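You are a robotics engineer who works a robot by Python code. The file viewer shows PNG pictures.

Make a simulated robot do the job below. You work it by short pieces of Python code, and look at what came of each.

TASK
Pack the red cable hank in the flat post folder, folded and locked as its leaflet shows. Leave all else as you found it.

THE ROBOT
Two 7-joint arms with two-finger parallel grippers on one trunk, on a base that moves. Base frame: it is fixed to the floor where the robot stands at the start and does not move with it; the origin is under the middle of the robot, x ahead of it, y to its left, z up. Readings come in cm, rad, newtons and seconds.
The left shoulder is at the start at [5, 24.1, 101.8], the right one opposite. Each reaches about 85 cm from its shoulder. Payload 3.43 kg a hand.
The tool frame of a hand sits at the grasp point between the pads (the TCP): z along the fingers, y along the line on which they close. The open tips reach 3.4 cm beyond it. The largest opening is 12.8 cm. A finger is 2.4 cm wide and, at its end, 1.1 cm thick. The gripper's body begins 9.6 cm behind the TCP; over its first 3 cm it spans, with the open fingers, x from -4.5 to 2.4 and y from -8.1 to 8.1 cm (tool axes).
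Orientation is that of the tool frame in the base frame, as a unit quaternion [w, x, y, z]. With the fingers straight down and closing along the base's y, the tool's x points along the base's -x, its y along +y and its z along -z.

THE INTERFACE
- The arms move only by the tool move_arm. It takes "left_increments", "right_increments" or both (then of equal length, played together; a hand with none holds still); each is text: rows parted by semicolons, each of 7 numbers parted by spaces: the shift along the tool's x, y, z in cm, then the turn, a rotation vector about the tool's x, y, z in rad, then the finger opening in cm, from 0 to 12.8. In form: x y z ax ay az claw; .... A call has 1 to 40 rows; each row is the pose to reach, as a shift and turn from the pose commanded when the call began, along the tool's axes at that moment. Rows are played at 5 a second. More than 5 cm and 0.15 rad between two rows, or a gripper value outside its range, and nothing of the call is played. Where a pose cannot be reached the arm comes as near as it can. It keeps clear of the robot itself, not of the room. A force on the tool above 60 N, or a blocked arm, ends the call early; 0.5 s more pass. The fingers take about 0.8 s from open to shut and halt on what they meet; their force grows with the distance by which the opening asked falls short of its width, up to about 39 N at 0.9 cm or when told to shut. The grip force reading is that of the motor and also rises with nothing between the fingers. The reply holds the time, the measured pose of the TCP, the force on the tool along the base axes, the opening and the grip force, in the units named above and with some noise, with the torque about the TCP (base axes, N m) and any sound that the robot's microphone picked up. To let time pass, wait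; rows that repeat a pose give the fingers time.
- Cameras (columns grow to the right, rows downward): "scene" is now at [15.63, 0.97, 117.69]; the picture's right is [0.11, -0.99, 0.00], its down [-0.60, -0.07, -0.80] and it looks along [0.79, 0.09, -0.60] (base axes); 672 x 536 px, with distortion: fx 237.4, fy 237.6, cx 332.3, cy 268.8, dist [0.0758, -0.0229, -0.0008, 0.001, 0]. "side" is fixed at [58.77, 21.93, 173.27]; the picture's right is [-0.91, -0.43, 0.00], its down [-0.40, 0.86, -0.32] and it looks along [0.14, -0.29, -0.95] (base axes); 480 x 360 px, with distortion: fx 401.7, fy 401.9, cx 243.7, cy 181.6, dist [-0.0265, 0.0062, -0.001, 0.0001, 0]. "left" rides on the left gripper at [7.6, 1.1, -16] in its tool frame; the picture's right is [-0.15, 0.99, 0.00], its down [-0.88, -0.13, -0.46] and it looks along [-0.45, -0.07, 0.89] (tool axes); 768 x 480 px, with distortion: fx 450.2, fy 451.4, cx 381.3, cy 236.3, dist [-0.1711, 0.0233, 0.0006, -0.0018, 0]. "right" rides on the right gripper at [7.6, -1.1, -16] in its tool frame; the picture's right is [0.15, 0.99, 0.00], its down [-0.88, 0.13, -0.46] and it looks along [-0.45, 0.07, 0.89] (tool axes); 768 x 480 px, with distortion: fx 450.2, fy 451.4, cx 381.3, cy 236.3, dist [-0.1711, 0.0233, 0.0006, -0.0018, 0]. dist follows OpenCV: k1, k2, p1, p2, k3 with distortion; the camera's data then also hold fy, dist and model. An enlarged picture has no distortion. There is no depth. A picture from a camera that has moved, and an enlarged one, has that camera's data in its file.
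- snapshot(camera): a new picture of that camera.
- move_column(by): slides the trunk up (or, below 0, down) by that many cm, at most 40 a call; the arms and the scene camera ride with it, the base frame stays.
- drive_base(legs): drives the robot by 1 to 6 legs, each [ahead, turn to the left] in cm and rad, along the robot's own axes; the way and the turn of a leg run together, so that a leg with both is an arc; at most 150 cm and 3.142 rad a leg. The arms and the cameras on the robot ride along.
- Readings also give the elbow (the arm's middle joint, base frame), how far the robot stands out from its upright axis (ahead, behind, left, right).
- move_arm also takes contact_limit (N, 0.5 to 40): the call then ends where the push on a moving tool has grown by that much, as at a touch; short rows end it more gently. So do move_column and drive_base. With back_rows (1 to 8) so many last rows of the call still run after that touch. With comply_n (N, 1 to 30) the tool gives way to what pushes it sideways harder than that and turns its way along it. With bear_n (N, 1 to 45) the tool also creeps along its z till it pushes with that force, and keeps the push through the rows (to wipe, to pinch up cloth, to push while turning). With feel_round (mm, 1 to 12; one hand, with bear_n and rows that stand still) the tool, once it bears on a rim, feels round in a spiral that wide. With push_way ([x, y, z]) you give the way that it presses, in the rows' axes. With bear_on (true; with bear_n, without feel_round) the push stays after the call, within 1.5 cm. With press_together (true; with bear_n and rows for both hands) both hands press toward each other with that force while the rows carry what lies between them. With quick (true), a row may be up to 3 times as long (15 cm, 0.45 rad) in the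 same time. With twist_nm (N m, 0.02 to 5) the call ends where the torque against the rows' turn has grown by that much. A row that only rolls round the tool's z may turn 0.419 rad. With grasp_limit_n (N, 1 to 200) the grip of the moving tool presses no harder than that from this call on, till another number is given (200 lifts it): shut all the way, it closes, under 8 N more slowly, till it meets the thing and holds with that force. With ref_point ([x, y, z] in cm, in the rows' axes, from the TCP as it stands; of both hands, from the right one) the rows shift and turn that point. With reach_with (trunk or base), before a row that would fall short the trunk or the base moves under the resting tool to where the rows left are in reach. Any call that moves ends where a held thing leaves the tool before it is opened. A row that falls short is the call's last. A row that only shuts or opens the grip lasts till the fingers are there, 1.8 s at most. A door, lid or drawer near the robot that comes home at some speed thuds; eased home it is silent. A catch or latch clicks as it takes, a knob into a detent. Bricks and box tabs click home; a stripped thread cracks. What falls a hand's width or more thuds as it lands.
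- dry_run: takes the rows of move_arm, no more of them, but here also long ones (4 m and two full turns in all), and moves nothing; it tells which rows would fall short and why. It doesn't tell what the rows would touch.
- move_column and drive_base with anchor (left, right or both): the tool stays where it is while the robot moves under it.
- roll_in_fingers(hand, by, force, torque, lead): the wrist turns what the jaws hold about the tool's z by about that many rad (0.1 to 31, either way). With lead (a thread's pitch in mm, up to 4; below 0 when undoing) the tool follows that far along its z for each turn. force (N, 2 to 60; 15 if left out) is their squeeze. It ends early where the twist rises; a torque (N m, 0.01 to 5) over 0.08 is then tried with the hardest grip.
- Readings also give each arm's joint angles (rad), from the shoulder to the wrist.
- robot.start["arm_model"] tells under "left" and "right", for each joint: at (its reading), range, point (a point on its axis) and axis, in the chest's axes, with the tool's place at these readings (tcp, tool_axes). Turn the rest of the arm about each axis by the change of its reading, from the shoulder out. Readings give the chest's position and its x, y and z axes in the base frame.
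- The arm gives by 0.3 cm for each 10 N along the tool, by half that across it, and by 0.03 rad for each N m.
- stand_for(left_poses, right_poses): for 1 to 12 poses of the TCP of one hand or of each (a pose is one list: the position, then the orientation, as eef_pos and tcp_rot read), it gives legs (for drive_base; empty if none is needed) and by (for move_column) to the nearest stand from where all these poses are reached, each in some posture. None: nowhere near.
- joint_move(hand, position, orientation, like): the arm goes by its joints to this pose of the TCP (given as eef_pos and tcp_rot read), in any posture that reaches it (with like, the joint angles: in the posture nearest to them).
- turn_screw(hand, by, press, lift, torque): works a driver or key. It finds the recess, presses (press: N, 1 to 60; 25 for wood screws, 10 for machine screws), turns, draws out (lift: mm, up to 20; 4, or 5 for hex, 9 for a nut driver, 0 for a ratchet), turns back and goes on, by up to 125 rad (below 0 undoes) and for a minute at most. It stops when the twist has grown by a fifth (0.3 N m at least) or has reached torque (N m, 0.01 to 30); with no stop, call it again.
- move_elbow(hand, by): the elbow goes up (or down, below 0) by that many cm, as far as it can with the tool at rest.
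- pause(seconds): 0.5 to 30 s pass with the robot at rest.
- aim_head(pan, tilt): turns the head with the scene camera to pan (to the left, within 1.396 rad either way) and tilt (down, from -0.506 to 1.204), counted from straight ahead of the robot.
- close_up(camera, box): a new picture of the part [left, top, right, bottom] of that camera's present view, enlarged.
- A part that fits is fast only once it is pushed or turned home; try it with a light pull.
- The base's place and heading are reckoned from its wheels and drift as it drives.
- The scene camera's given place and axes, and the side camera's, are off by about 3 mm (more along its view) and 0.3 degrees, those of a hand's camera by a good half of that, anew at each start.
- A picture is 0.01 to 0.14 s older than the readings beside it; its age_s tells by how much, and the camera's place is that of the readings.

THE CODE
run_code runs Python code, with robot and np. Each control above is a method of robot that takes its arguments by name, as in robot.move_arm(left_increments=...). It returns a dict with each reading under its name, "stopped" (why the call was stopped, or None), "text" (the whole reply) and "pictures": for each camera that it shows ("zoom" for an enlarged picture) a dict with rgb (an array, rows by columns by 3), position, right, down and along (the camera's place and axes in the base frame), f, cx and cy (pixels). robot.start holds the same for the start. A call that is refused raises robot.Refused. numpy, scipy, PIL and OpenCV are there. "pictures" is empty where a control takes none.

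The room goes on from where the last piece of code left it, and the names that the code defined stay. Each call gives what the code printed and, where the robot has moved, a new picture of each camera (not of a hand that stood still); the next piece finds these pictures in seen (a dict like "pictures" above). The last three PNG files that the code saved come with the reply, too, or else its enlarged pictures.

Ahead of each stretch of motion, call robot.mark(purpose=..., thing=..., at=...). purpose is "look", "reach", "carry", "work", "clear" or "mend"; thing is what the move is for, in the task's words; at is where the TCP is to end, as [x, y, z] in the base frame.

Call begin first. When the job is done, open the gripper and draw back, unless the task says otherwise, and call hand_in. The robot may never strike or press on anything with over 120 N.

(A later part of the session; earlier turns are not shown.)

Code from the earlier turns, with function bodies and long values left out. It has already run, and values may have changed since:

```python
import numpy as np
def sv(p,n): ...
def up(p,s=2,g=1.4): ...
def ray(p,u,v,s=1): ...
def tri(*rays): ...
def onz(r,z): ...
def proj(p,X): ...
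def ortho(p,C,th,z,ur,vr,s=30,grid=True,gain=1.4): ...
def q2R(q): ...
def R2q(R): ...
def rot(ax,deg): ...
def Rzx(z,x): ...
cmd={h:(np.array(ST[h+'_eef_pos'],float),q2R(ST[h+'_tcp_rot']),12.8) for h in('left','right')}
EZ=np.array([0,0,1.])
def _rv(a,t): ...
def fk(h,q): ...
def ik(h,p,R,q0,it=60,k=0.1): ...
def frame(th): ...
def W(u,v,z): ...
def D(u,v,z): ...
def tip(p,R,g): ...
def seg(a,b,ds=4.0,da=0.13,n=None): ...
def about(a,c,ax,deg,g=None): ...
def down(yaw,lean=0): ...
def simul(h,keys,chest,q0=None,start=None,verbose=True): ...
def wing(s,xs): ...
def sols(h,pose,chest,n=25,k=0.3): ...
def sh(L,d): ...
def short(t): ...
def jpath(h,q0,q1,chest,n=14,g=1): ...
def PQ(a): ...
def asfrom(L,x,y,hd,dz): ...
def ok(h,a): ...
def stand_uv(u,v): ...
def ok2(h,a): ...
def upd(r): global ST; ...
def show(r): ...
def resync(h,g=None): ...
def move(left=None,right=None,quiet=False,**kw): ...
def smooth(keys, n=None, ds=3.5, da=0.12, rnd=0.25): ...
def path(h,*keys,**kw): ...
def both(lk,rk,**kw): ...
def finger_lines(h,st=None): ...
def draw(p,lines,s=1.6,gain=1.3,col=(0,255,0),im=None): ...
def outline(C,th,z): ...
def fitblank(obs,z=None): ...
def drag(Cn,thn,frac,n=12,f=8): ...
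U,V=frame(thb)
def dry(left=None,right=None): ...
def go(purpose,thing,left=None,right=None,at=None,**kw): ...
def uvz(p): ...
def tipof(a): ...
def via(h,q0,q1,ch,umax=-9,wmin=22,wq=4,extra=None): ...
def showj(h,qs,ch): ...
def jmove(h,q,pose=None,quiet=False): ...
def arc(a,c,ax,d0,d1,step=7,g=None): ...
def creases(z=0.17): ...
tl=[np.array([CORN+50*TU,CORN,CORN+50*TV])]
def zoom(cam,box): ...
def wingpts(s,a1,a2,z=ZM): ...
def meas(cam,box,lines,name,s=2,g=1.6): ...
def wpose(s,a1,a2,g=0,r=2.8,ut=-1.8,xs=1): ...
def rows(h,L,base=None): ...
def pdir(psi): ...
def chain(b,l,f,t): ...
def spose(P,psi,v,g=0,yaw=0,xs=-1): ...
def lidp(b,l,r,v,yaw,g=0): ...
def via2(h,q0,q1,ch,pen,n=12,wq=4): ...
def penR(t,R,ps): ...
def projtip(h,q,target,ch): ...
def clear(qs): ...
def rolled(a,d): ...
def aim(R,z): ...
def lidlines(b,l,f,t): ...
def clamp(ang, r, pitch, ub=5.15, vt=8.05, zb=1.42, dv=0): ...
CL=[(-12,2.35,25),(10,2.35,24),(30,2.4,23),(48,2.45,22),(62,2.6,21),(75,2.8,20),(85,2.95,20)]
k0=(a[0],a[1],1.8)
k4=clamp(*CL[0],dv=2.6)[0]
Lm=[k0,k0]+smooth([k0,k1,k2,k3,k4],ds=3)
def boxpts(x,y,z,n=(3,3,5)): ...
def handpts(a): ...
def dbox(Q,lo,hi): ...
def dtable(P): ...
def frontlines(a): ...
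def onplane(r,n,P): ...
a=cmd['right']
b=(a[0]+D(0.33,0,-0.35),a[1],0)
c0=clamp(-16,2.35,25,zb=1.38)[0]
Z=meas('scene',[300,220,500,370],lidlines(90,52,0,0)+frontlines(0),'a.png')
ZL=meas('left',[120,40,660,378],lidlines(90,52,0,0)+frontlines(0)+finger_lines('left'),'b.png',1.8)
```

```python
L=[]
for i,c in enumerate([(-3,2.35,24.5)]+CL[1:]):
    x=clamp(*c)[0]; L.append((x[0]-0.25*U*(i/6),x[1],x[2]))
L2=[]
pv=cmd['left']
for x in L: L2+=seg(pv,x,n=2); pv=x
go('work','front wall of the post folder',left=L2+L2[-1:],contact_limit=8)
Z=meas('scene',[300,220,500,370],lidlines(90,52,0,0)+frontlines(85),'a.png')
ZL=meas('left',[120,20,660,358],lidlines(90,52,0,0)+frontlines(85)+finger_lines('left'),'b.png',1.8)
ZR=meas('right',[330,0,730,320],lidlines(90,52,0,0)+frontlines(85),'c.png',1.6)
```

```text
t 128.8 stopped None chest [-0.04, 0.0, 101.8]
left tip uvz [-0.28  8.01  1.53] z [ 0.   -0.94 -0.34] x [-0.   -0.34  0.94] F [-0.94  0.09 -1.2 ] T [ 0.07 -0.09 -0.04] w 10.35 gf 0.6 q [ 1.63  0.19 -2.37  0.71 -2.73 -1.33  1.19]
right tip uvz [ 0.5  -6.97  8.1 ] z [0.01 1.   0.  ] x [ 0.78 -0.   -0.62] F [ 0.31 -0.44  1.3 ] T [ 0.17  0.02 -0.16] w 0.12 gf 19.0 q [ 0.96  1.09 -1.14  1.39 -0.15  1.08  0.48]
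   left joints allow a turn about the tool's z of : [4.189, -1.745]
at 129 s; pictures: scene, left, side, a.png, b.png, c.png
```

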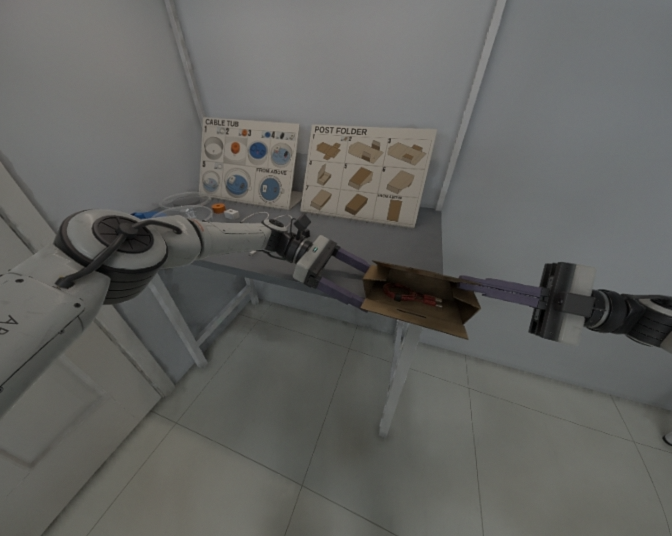

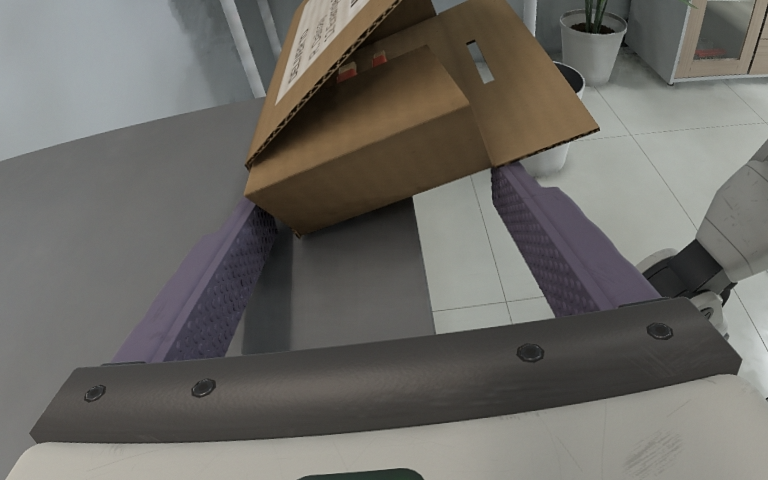

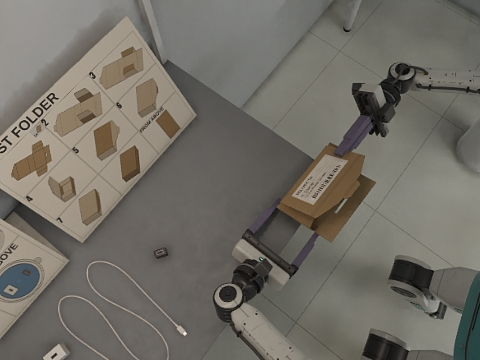

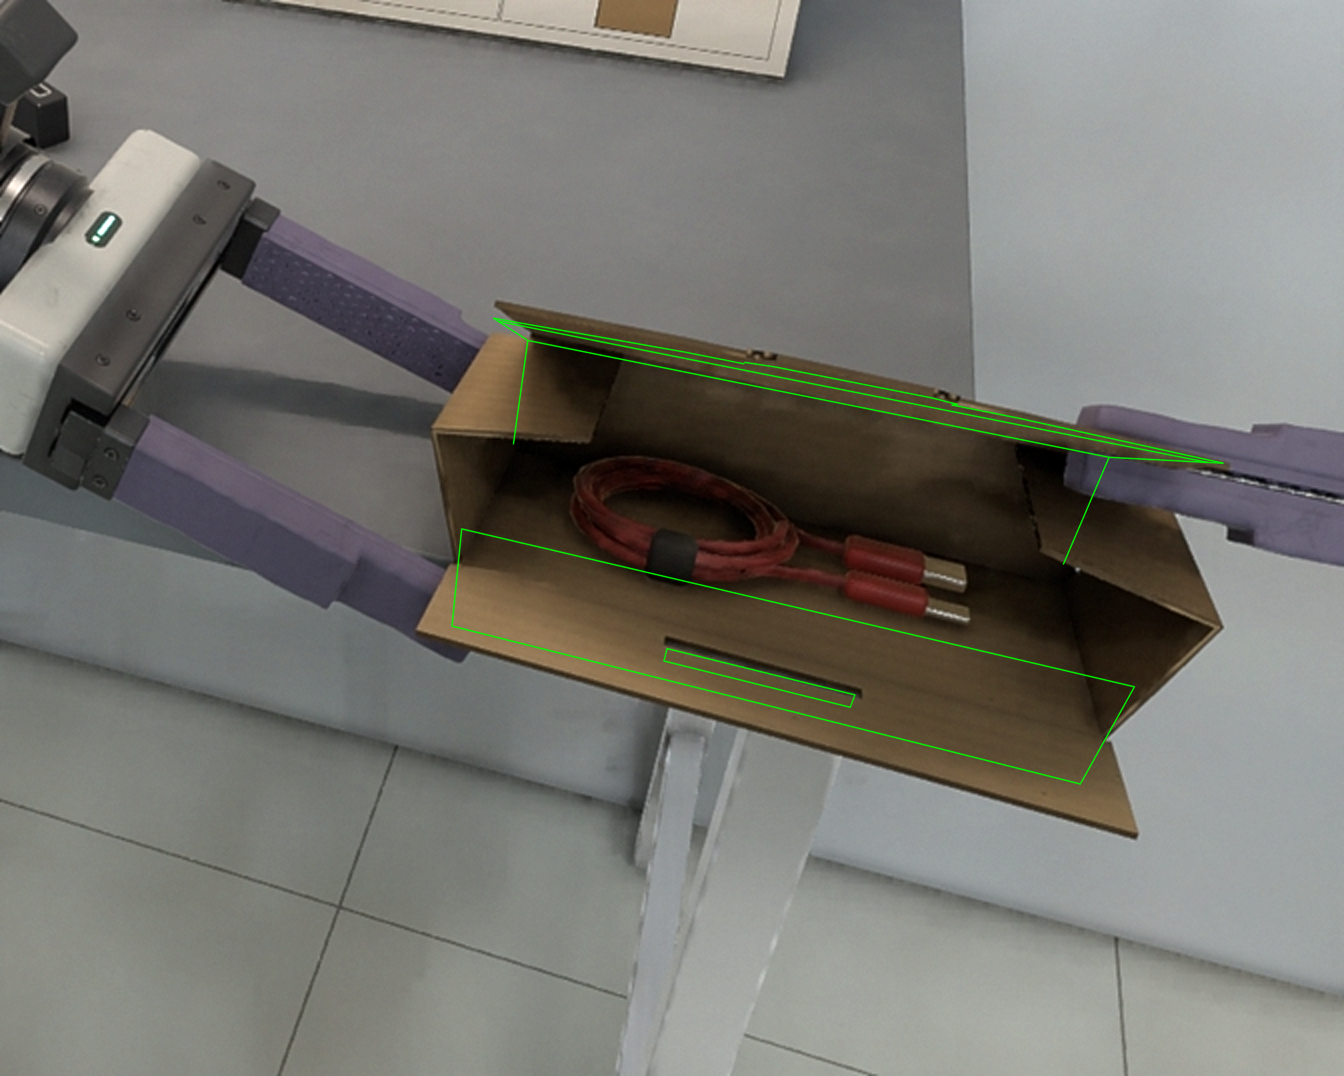

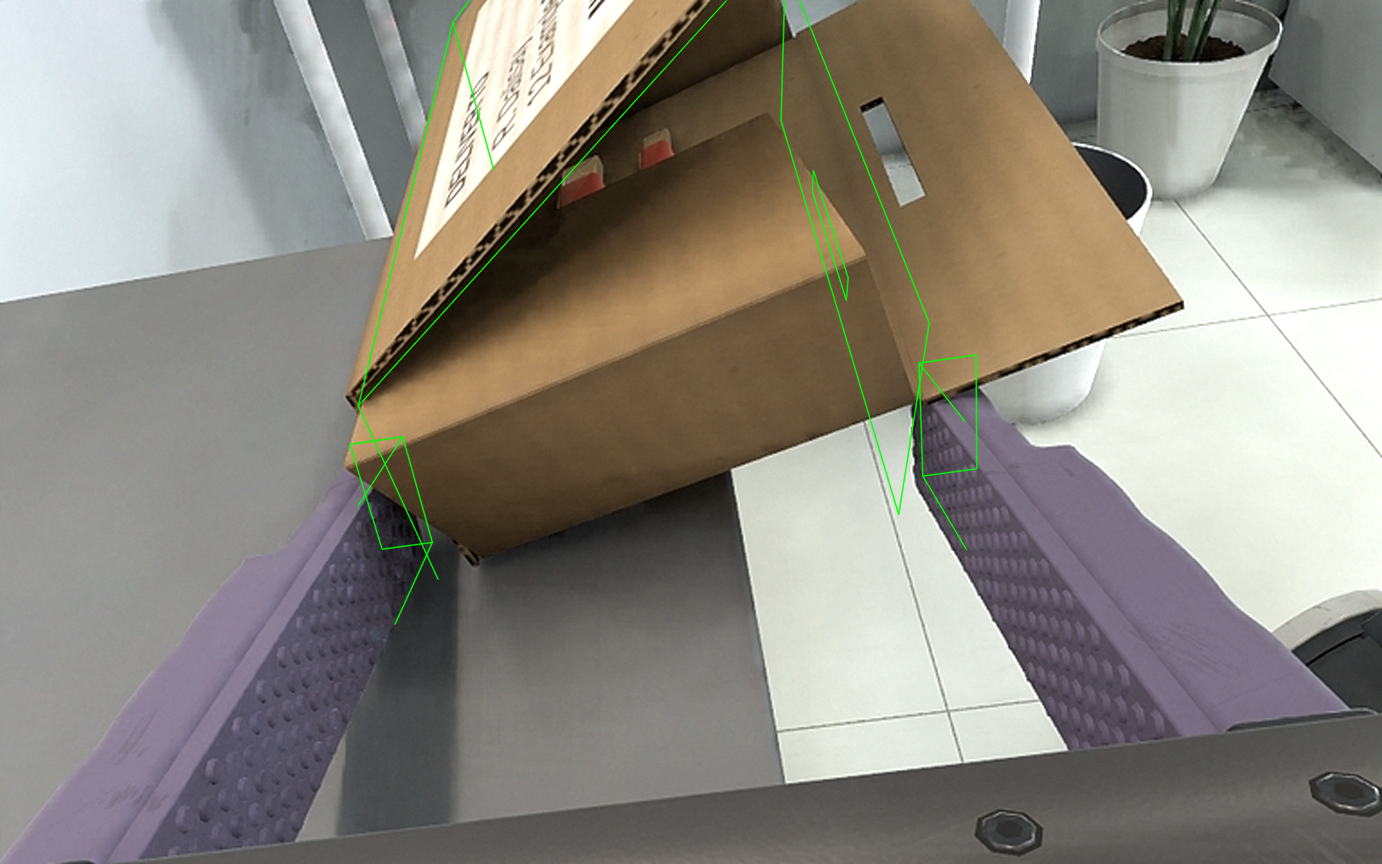

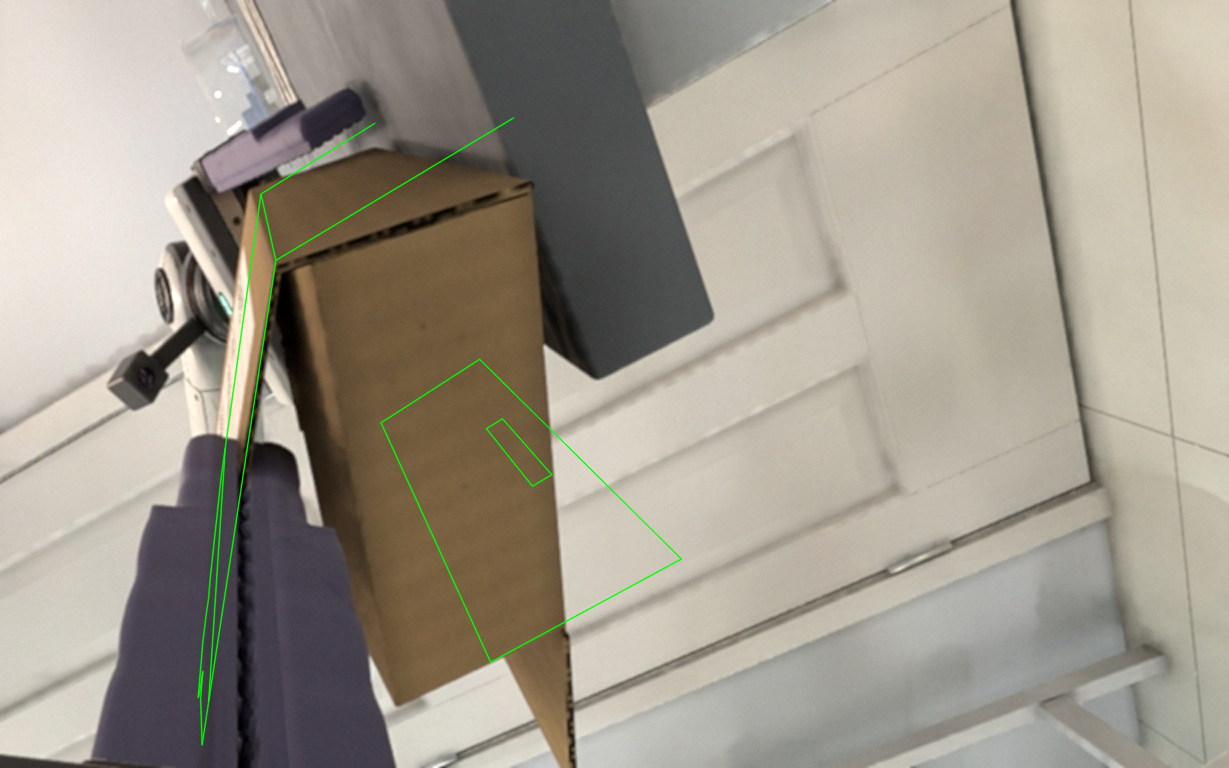

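```python
def fpose(ang,g,r=3.4,v=7.3,ip=22,du=-0.3):
    d=pdir(180-ang); n=pdir(90-ang)
    return tip(W(-4.8+du,v,0.16)+r*d-0.08*n,Rzx(-np.cos(np.radians(ip))*V-np.sin(np.radians(ip))*d,d),g)
c1=clamp(-14,2.35,25)[0]
La=seg(cmd['left'],c1,n=6)
k1=(c1[0]+D(-0.3,4.2,0.6),c1[1],12.8); f0=fpose(0,2.4); k3=(f0[0]-4.2*f0[1][:,2],f0[1],2.4)
k2=seg(k1,k3,n=2)[0]; k2=(k2[0]+D(-0.8,1.2,0.8),k2[1],8)
Lb2=smooth([c1,k1,k2,k3],ds=2.5)
for x in La+Lb2+[fpose(a,0.2) for a in(0,20,40,55,64)]:
    F,Bd=handpts(x); Q=uvz(F)
    print(tipof(x),'%.1f'%x[2],'table f %.2f b %.2f | wallL %.2f front %.2f'%(dtable(F),dtable(Bd),dbox(Q,(-5,9,0),(4.4,10.6,4.6)),dbox(Q,(-9.65,-9,0),(-5.1,9.2,0.16))))
print(short(dry(left=La+Lb2+[fpose(a,0.2) for a in(0,20,40,64,30)])['text']))
```

```text
[-0.3   8.05  1.08] 10.8 table f 0.21 b 2.08 | wallL 0.56 front 0.06
[-0.32  8.05  0.77] 11.2 table f 0.19 b 1.97 | wallL 0.61 front -0.05
[-0.35  8.05  0.46] 11.6 table f 0.19 b 1.84 | wallL 0.64 front 0.09
[-0.36  8.05  0.15] 12.0 table f 0.22 b 1.73 | wallL 0.64 front -0.01
[-0.38  8.05 -0.16] 12.4 table f 0.27 b 1.66 | wallL 0.59 front -0.01
[-0.4   8.05 -0.46] 12.8 table f 0.34 b 1.57 | wallL 0.53 front 0.58
[-0.51  9.65 -0.23] 12.8 table f 0.57 b 1.80 | wallL 0.67 front 1.02
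[-0.64 11.29  0.  ] 12.8 table f 0.82 b 2.04 | wallL 0.76 front 1.74
[-1.05 12.26  0.16] 12.5 table f 1.20 b 2.15 | wallL 1.06 front 2.65
[-1.82 12.4   0.24] 11.7 table f 1.71 b 2.19 | wallL 1.18 front 2.93
[-2.68 12.51  0.33] 11.0 table f 2.19 b 2.59 | wallL 1.29 front 3.18
[-3.6  12.63  0.44] 10.1 table f 2.62 b 3.30 | wallL 1.41 front 3.40
[-4.57 12.75  0.57] 9.2 table f 2.98 b 4.17 | wallL 1.53 front 3.56
[-5.57 12.87  0.71] 8.3 table f 3.24 b 5.01 | wallL 1.66 front 3.65
[-6.4  12.73  0.68] 7.4 table f 3.54 b 5.76 | wallL 1.54 front 3.53
[-7.09 12.42  0.56] 6.4 table f 4.02 b 6.42 | wallL 1.71 front 3.26
[-7.76 12.14  0.44] 5.5 table f 4.65 b 7.11 | wallL 1.92 front 2.98
[-8.38 11.88  0.34] 4.6 table f 5.31 b 7.76 | wallL 2.16 front 2.71
[-8.97 11.63  0.25] 3.8 table f 5.96 b 8.31 | wallL 2.73 front 2.49
[-9.53 11.41  0.16] 3.1 table f 6.56 b 8.83 | wallL 3.38 front 2.37
[-10.07  11.19   0.08] 2.4 table f 7.03 b 9.33 | wallL 4.04 front 2.24
[-8.5   7.3   0.08] 0.2 table f 5.49 b 7.80 | wallL 2.71 front 0.02
[-8.32  7.3   1.25] 0.2 table f 5.36 b 7.73 | wallL 2.21 front -0.05
[-7.76  7.3   2.28] 0.2 table f 4.91 b 7.20 | wallL 1.45 front 0.47
[-7.12  7.3   2.9 ] 0.2 table f 4.48 b 6.62 | wallL 0.82 front 1.11
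[-6.66  7.3   3.18] 0.2 table f 4.19 b 6.22 | wallL 0.39 front 1.46
every row is in reach
at 129 s; pictures: scene, side
```

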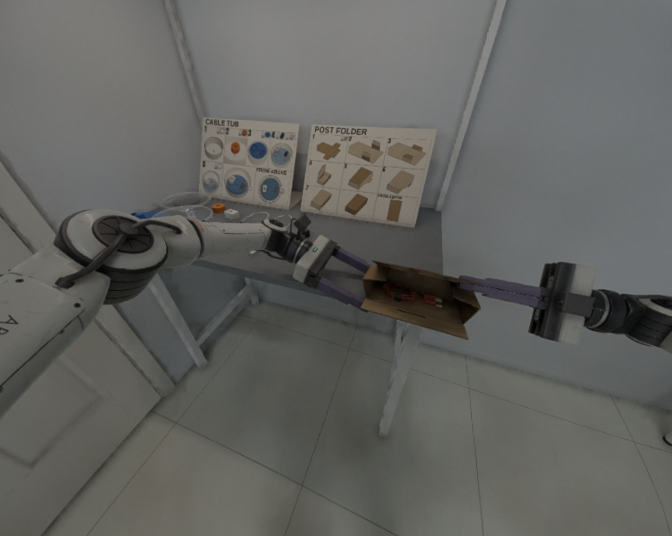

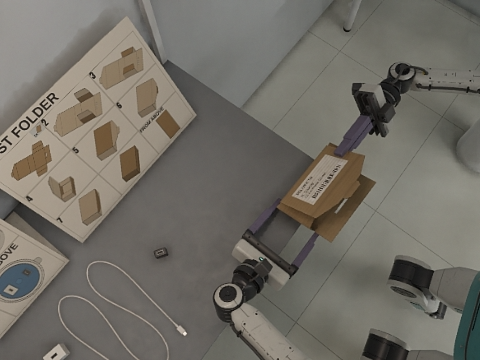

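```python
go('mend','front wall of the post folder',left=La+Lb2,at=f0[0])
Z=meas('scene',[300,220,500,370],lidlines(90,52,0,0)+frontlines(0),'a.png')
ZL=meas('left',[200,40,600,290],frontlines(0)+finger_lines('left'),'b.png',1.6)
ZR=meas('right',[330,0,730,320],lidlines(90,52,0,0)+frontlines(0),'c.png',1.6)
```

```text
t 133.3 stopped None chest [0.04, -0.02, 101.74]
left tip uvz [-10.05  11.23   0.19] z [ 0.38 -0.93  0.  ] x [-0.93 -0.38  0.  ] F [ 0.09 -0.39  0.1 ] T [ 0.02 -0.04  0.03] w 2.44 gf 0.0 q [ 1.39  0.84 -2.03  1.64 -2.58 -0.76 -0.92]
right tip uvz [ 0.42 -6.97  8.13] z [0. 1. 0.] x [ 0.79  0.   -0.62] F [0.39 0.09 1.3 ] T [0.03 0.01 0.  ] w 0.11 gf 18.6 q [ 0.97  1.09 -1.15  1.39 -0.15  1.09  0.48]
   left joints allow a turn about the tool's z of : [2.269, -4.189]
at 133 s; pictures: scene, left, side, a.png, b.png, c.png
```

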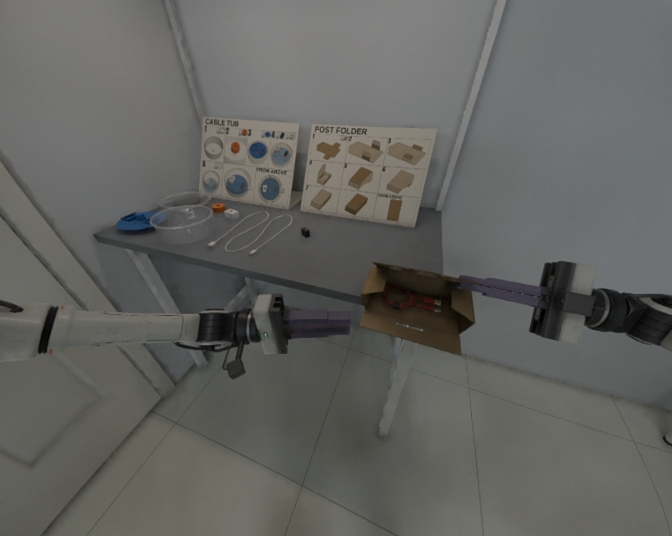

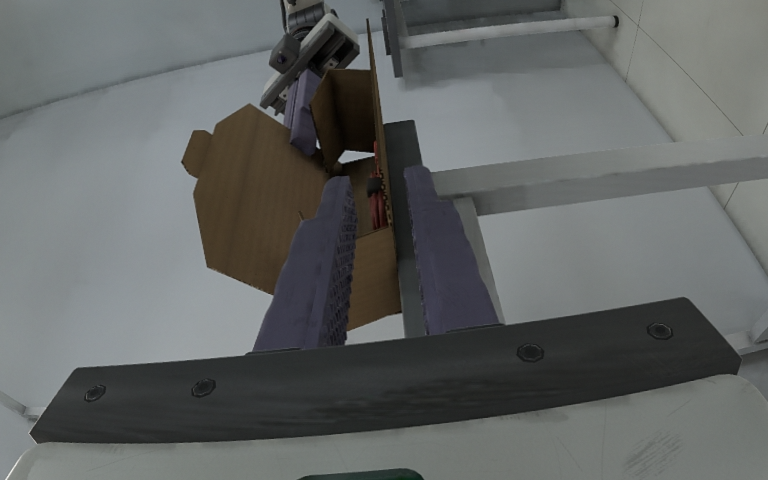

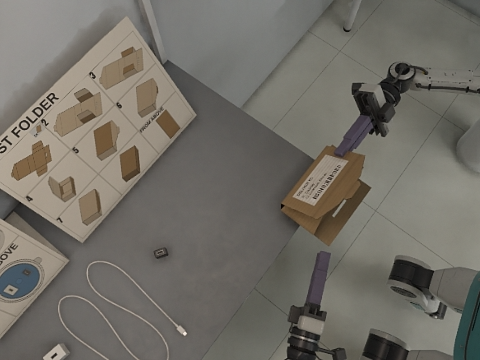

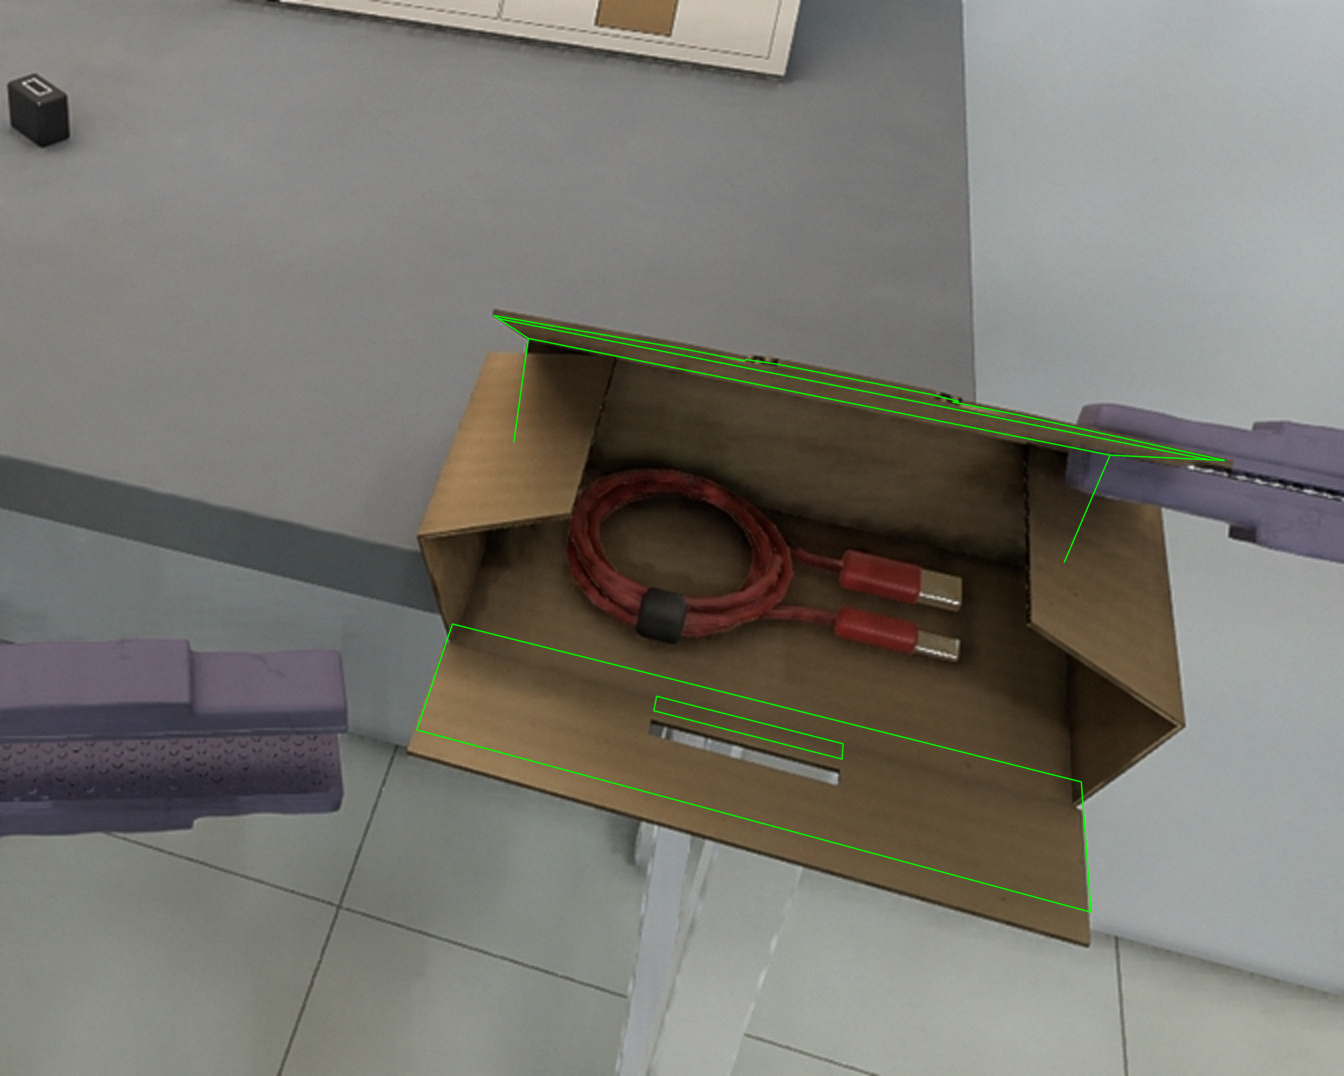

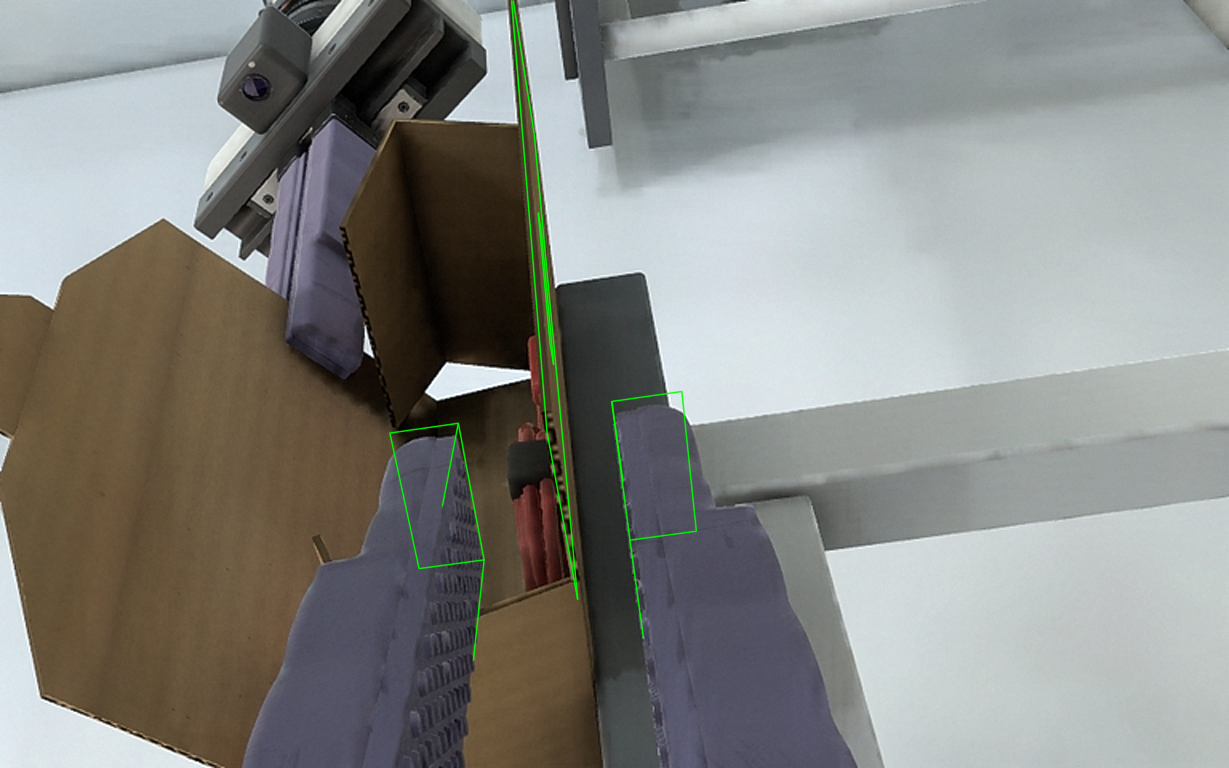

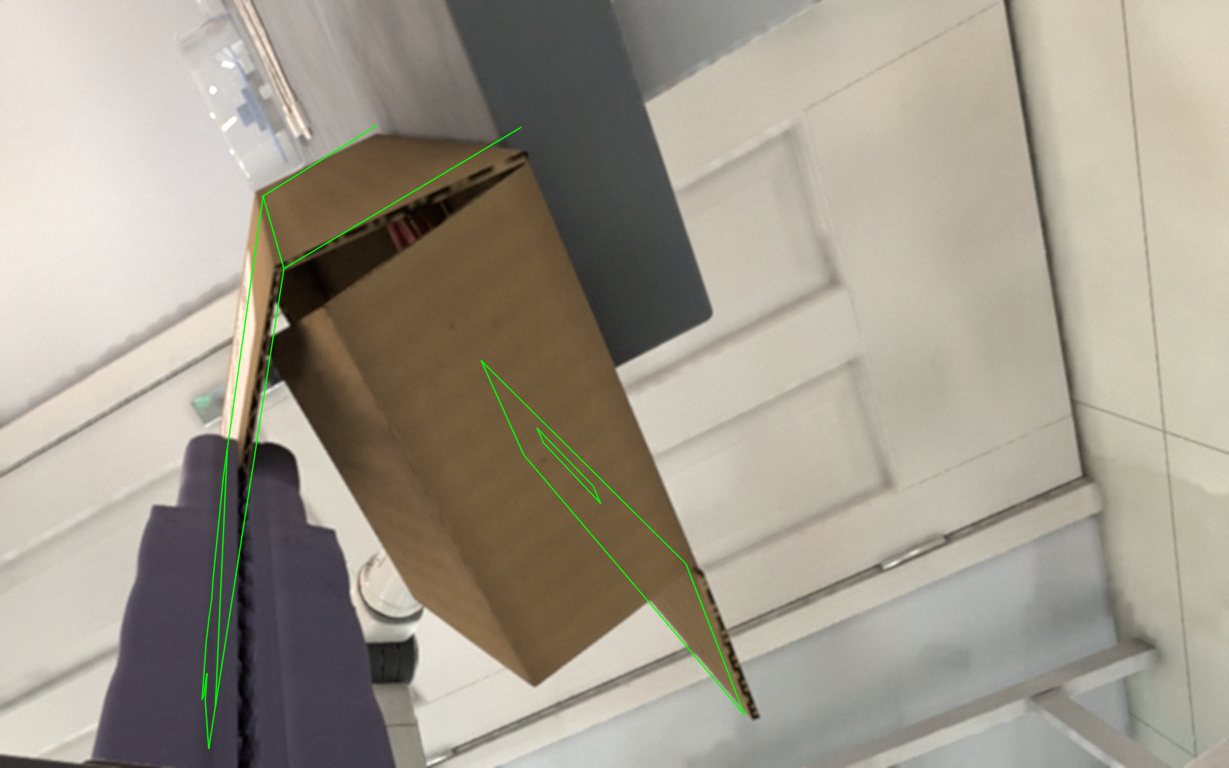

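```python
pa=onplane(ray(Z,408,751,2),EZ,W(0,0,0.14)); pb=onplane(ray(Z,1090,943,2),EZ,W(0,0,0.14)); print(pa,pb)
du0=(pa[0]+pb[0])/2+9.35+0.05
f0=fpose(0,1.6,du=du0)
go(None,None,left=seg(cmd['left'],f0,n=3)+[fpose(0,0,du=du0)]*2,grasp_limit_n=25,quiet=True)
L=[fpose(66*t,0,du=du0+(-0.15-du0)*min(1,1.5*t)) for t in np.arange(1,11)/10]
go('work','front wall of the post folder',left=L+L[-1:]*3)
Z=meas('scene',[300,220,500,370],lidlines(90,52,0,0)+frontlines(66),'a.png')
ZR=meas('right',[330,0,730,320],lidlines(90,52,0,0)+frontlines(66),'c.png',1.6)
```

```text
[-10.2    9.23   0.14] [-10.36  -9.13   0.14]
t 138.1 stopped None chest [0.05, -0.02, 101.73]
left tip uvz [-6.56  7.44  3.13] z [ 0.14 -0.93 -0.35] x [-0.38 -0.38  0.84] F [-3.37  2.09 -1.7 ] T [ 0.08  0.04 -0.29] w 0.07 gf 38.9 q [ 1.95  0.41 -2.53  1.46 -2.49 -0.9   0.51]
right tip uvz [ 0.43 -7.08  8.21] z [0. 1. 0.] x [ 0.79 -0.   -0.62] F [ 1.42 -2.13  0.8 ] T [ 0.14 -0.02 -0.09] w 0.11 gf 18.8 q [ 0.97  1.09 -1.14  1.39 -0.15  1.09  0.48]
   left_mean force : [-1.98, 1.63, -0.82]
   right_mean force : [1.55, -2.13, 1.47]
   left joints allow a turn about the tool's z of : [3.665, -2.443]
at 138 s; pictures: scene, left, side, a.png, c.png
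```

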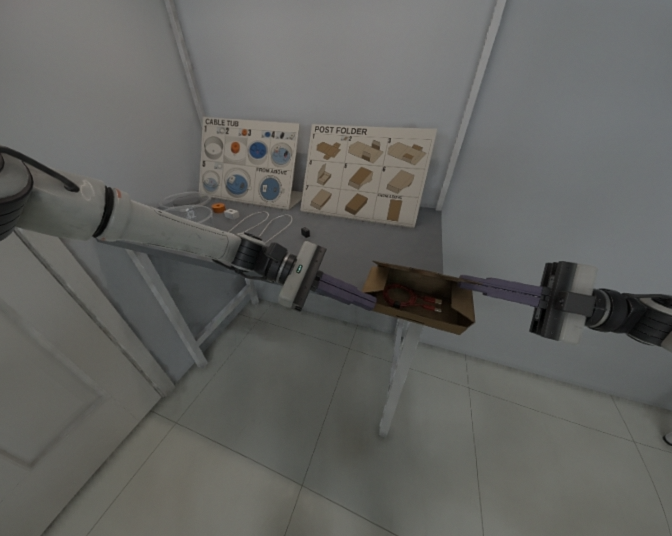

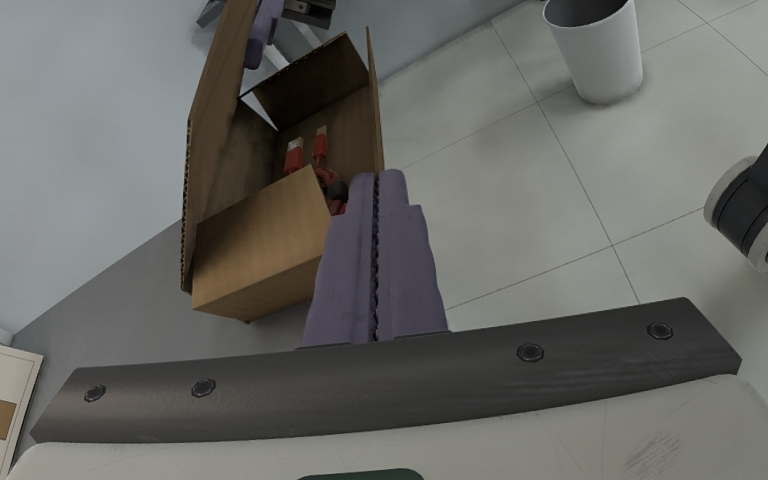

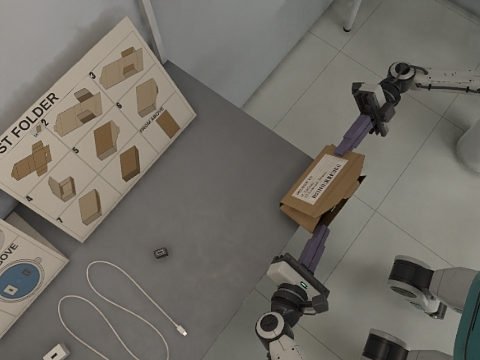

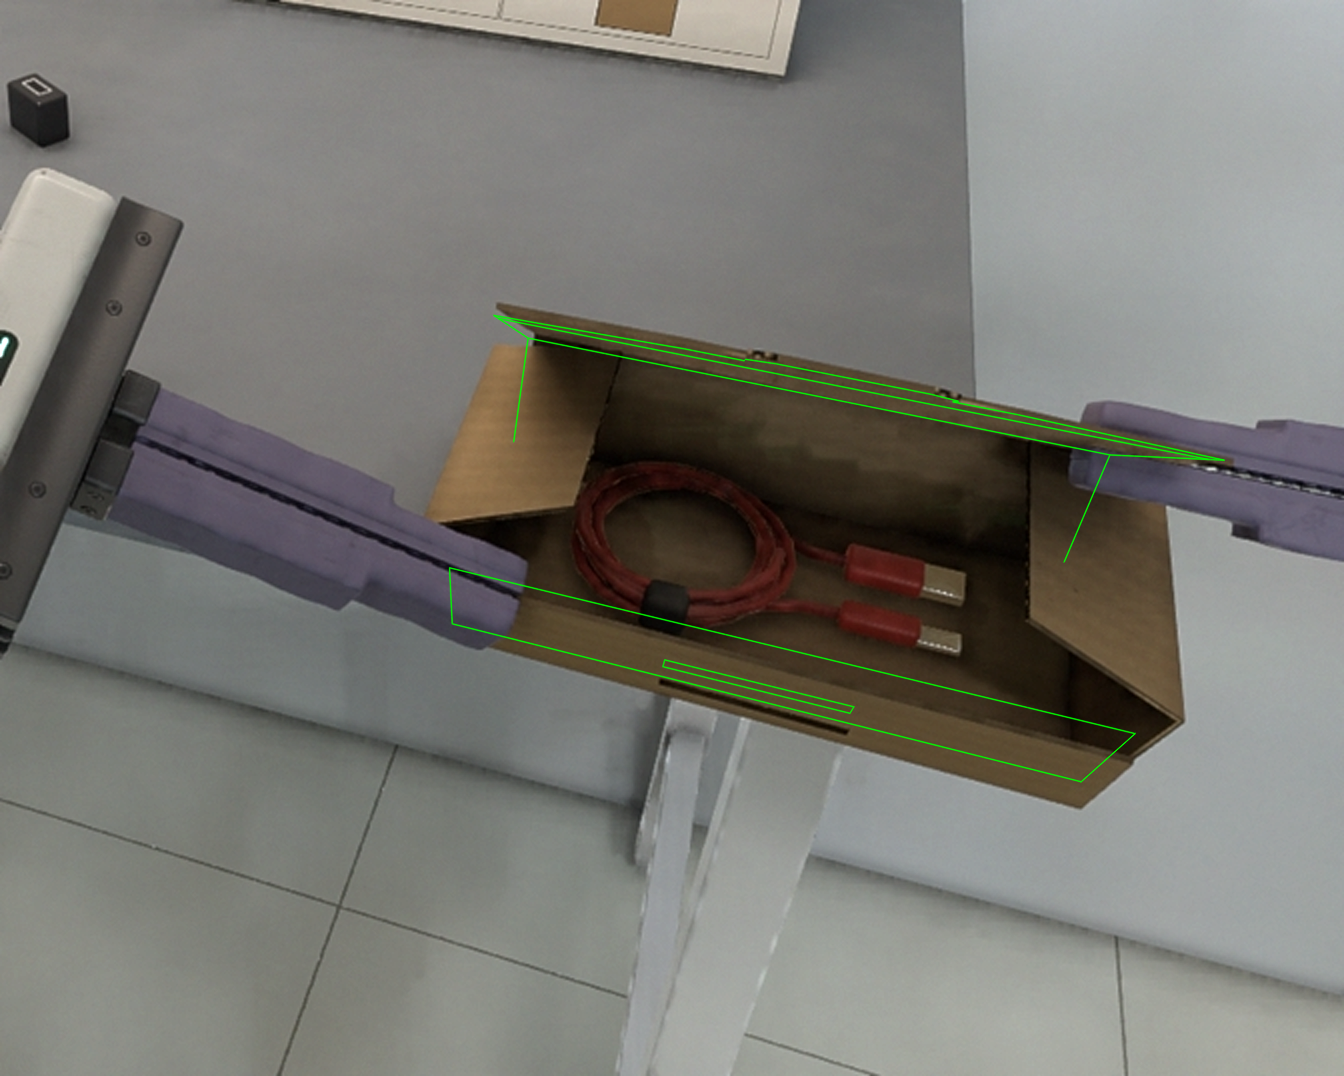

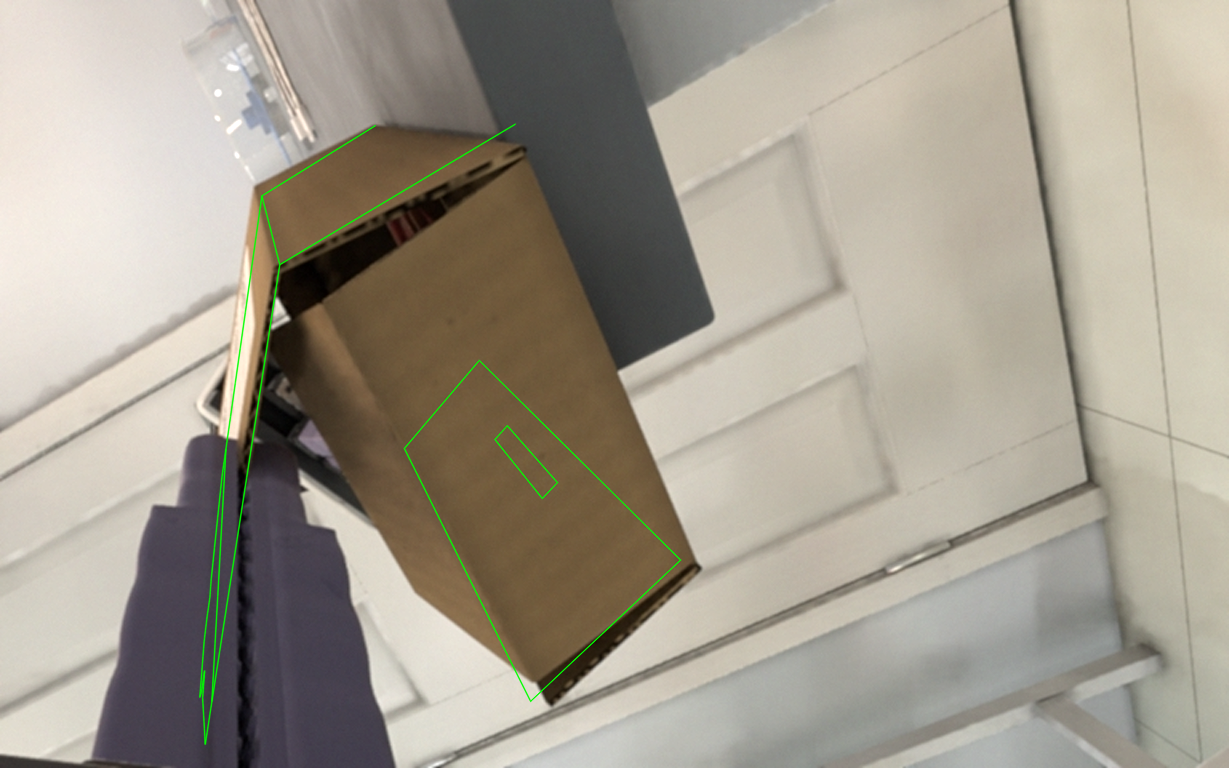

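```python
L=[fpose(a,g,du=-0.2) for a,g in((58,0),(50,0.4),(42,1.2),(35,2.0),(32,2.4))]
a=L[-1]; k1=(a[0]-4.6*a[1][:,2],a[1],2.6)
c1=clamp(15,2.35,24)[0]; c1=(c1[0]-0.15*U,c1[1],12.8)
k2=(c1[0]+D(-0.2,4.4,0.9),c1[1],12.8); k3=(c1[0]+D(0,3.0,0.2),c1[1],12.8)
L+=smooth([a,k1,k2,k3],ds=1.8)
for x in L[4:]:
    F,Bd=handpts(x); Q=uvz(F)
    print(tipof(x),'%.1f'%x[2],'table f %.2f b %.2f | wallL %.2f'%(dtable(F),dtable(Bd),dbox(Q,(-5,9,0),(4.4,10.6,4.6))))
go('reach','front wall of the post folder',left=L,at=c1[0],grasp_limit_n=200)
Z=meas('scene',[300,220,500,370],lidlines(90,52,0,0)+frontlines(32),'a.png')
ZL=meas('left',[120,20,660,358],lidlines(90,52,0,0)+frontlines(32)+finger_lines('left'),'b.png',1.8)
ZR=meas('right',[330,0,730,320],lidlines(90,52,0,0)+frontlines(32),'c.png',1.6)
```

```text
[-7.93  7.3   1.89] 2.4 table f 5.00 b 7.39 | wallL 1.13
[-8.32  8.44  2.14] 2.5 table f 5.45 b 7.84 | wallL 1.13
[-8.73  9.65  2.4 ] 2.5 table f 5.93 b 8.32 | wallL 1.51
[-9.16 10.97  2.67] 2.6 table f 6.43 b 8.81 | wallL 2.04
[-8.68 11.64  2.64] 3.4 table f 5.89 b 8.30 | wallL 1.77
[-7.43 11.76  2.35] 4.9 table f 4.54 b 7.01 | wallL 1.12
[-6.14 11.9   2.06] 6.4 table f 3.45 b 5.79 | wallL 0.82
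[-4.87 12.03  1.79] 8.0 table f 3.05 b 4.80 | wallL 0.90
[-3.67 12.16  1.54] 9.4 table f 2.67 b 3.84 | wallL 0.98
[-2.56 12.28  1.32] 10.8 table f 2.19 b 3.16 | wallL 1.09
[-1.57 12.38  1.13] 12.0 table f 1.64 b 2.89 | wallL 1.20
[-0.95 12.03  0.83] 12.7 table f 1.07 b 2.64 | wallL 1.07
[-0.75 11.05  0.32] 12.8 table f 0.54 b 2.14 | wallL 0.89
t 142.0 stopped None chest [-0.02, 0.03, 101.83]
left tip uvz [-0.75 11.    0.34] z [ 0.08 -0.91 -0.39] x [-0.19 -0.4   0.89] F [ 0.14 -0.17 -0.1 ] T [-0.02  0.01  0.  ] w 12.78 gf 0.1 q [ 1.74  0.26 -2.52  0.93 -2.62 -1.2   0.89]
right tip uvz [ 0.46 -6.91  8.12] z [0. 1. 0.] x [ 0.78  0.   -0.62] F [0.03 0.73 0.1 ] T [ 0.1   0.03 -0.02] w 0.11 gf 18.1 q [ 0.97  1.09 -1.15  1.38 -0.15  1.09  0.48]
   left joints allow a turn about the tool's z of : [4.014, -2.094]
at 142 s; pictures: scene, left, side, a.png, b.png, c.png
```

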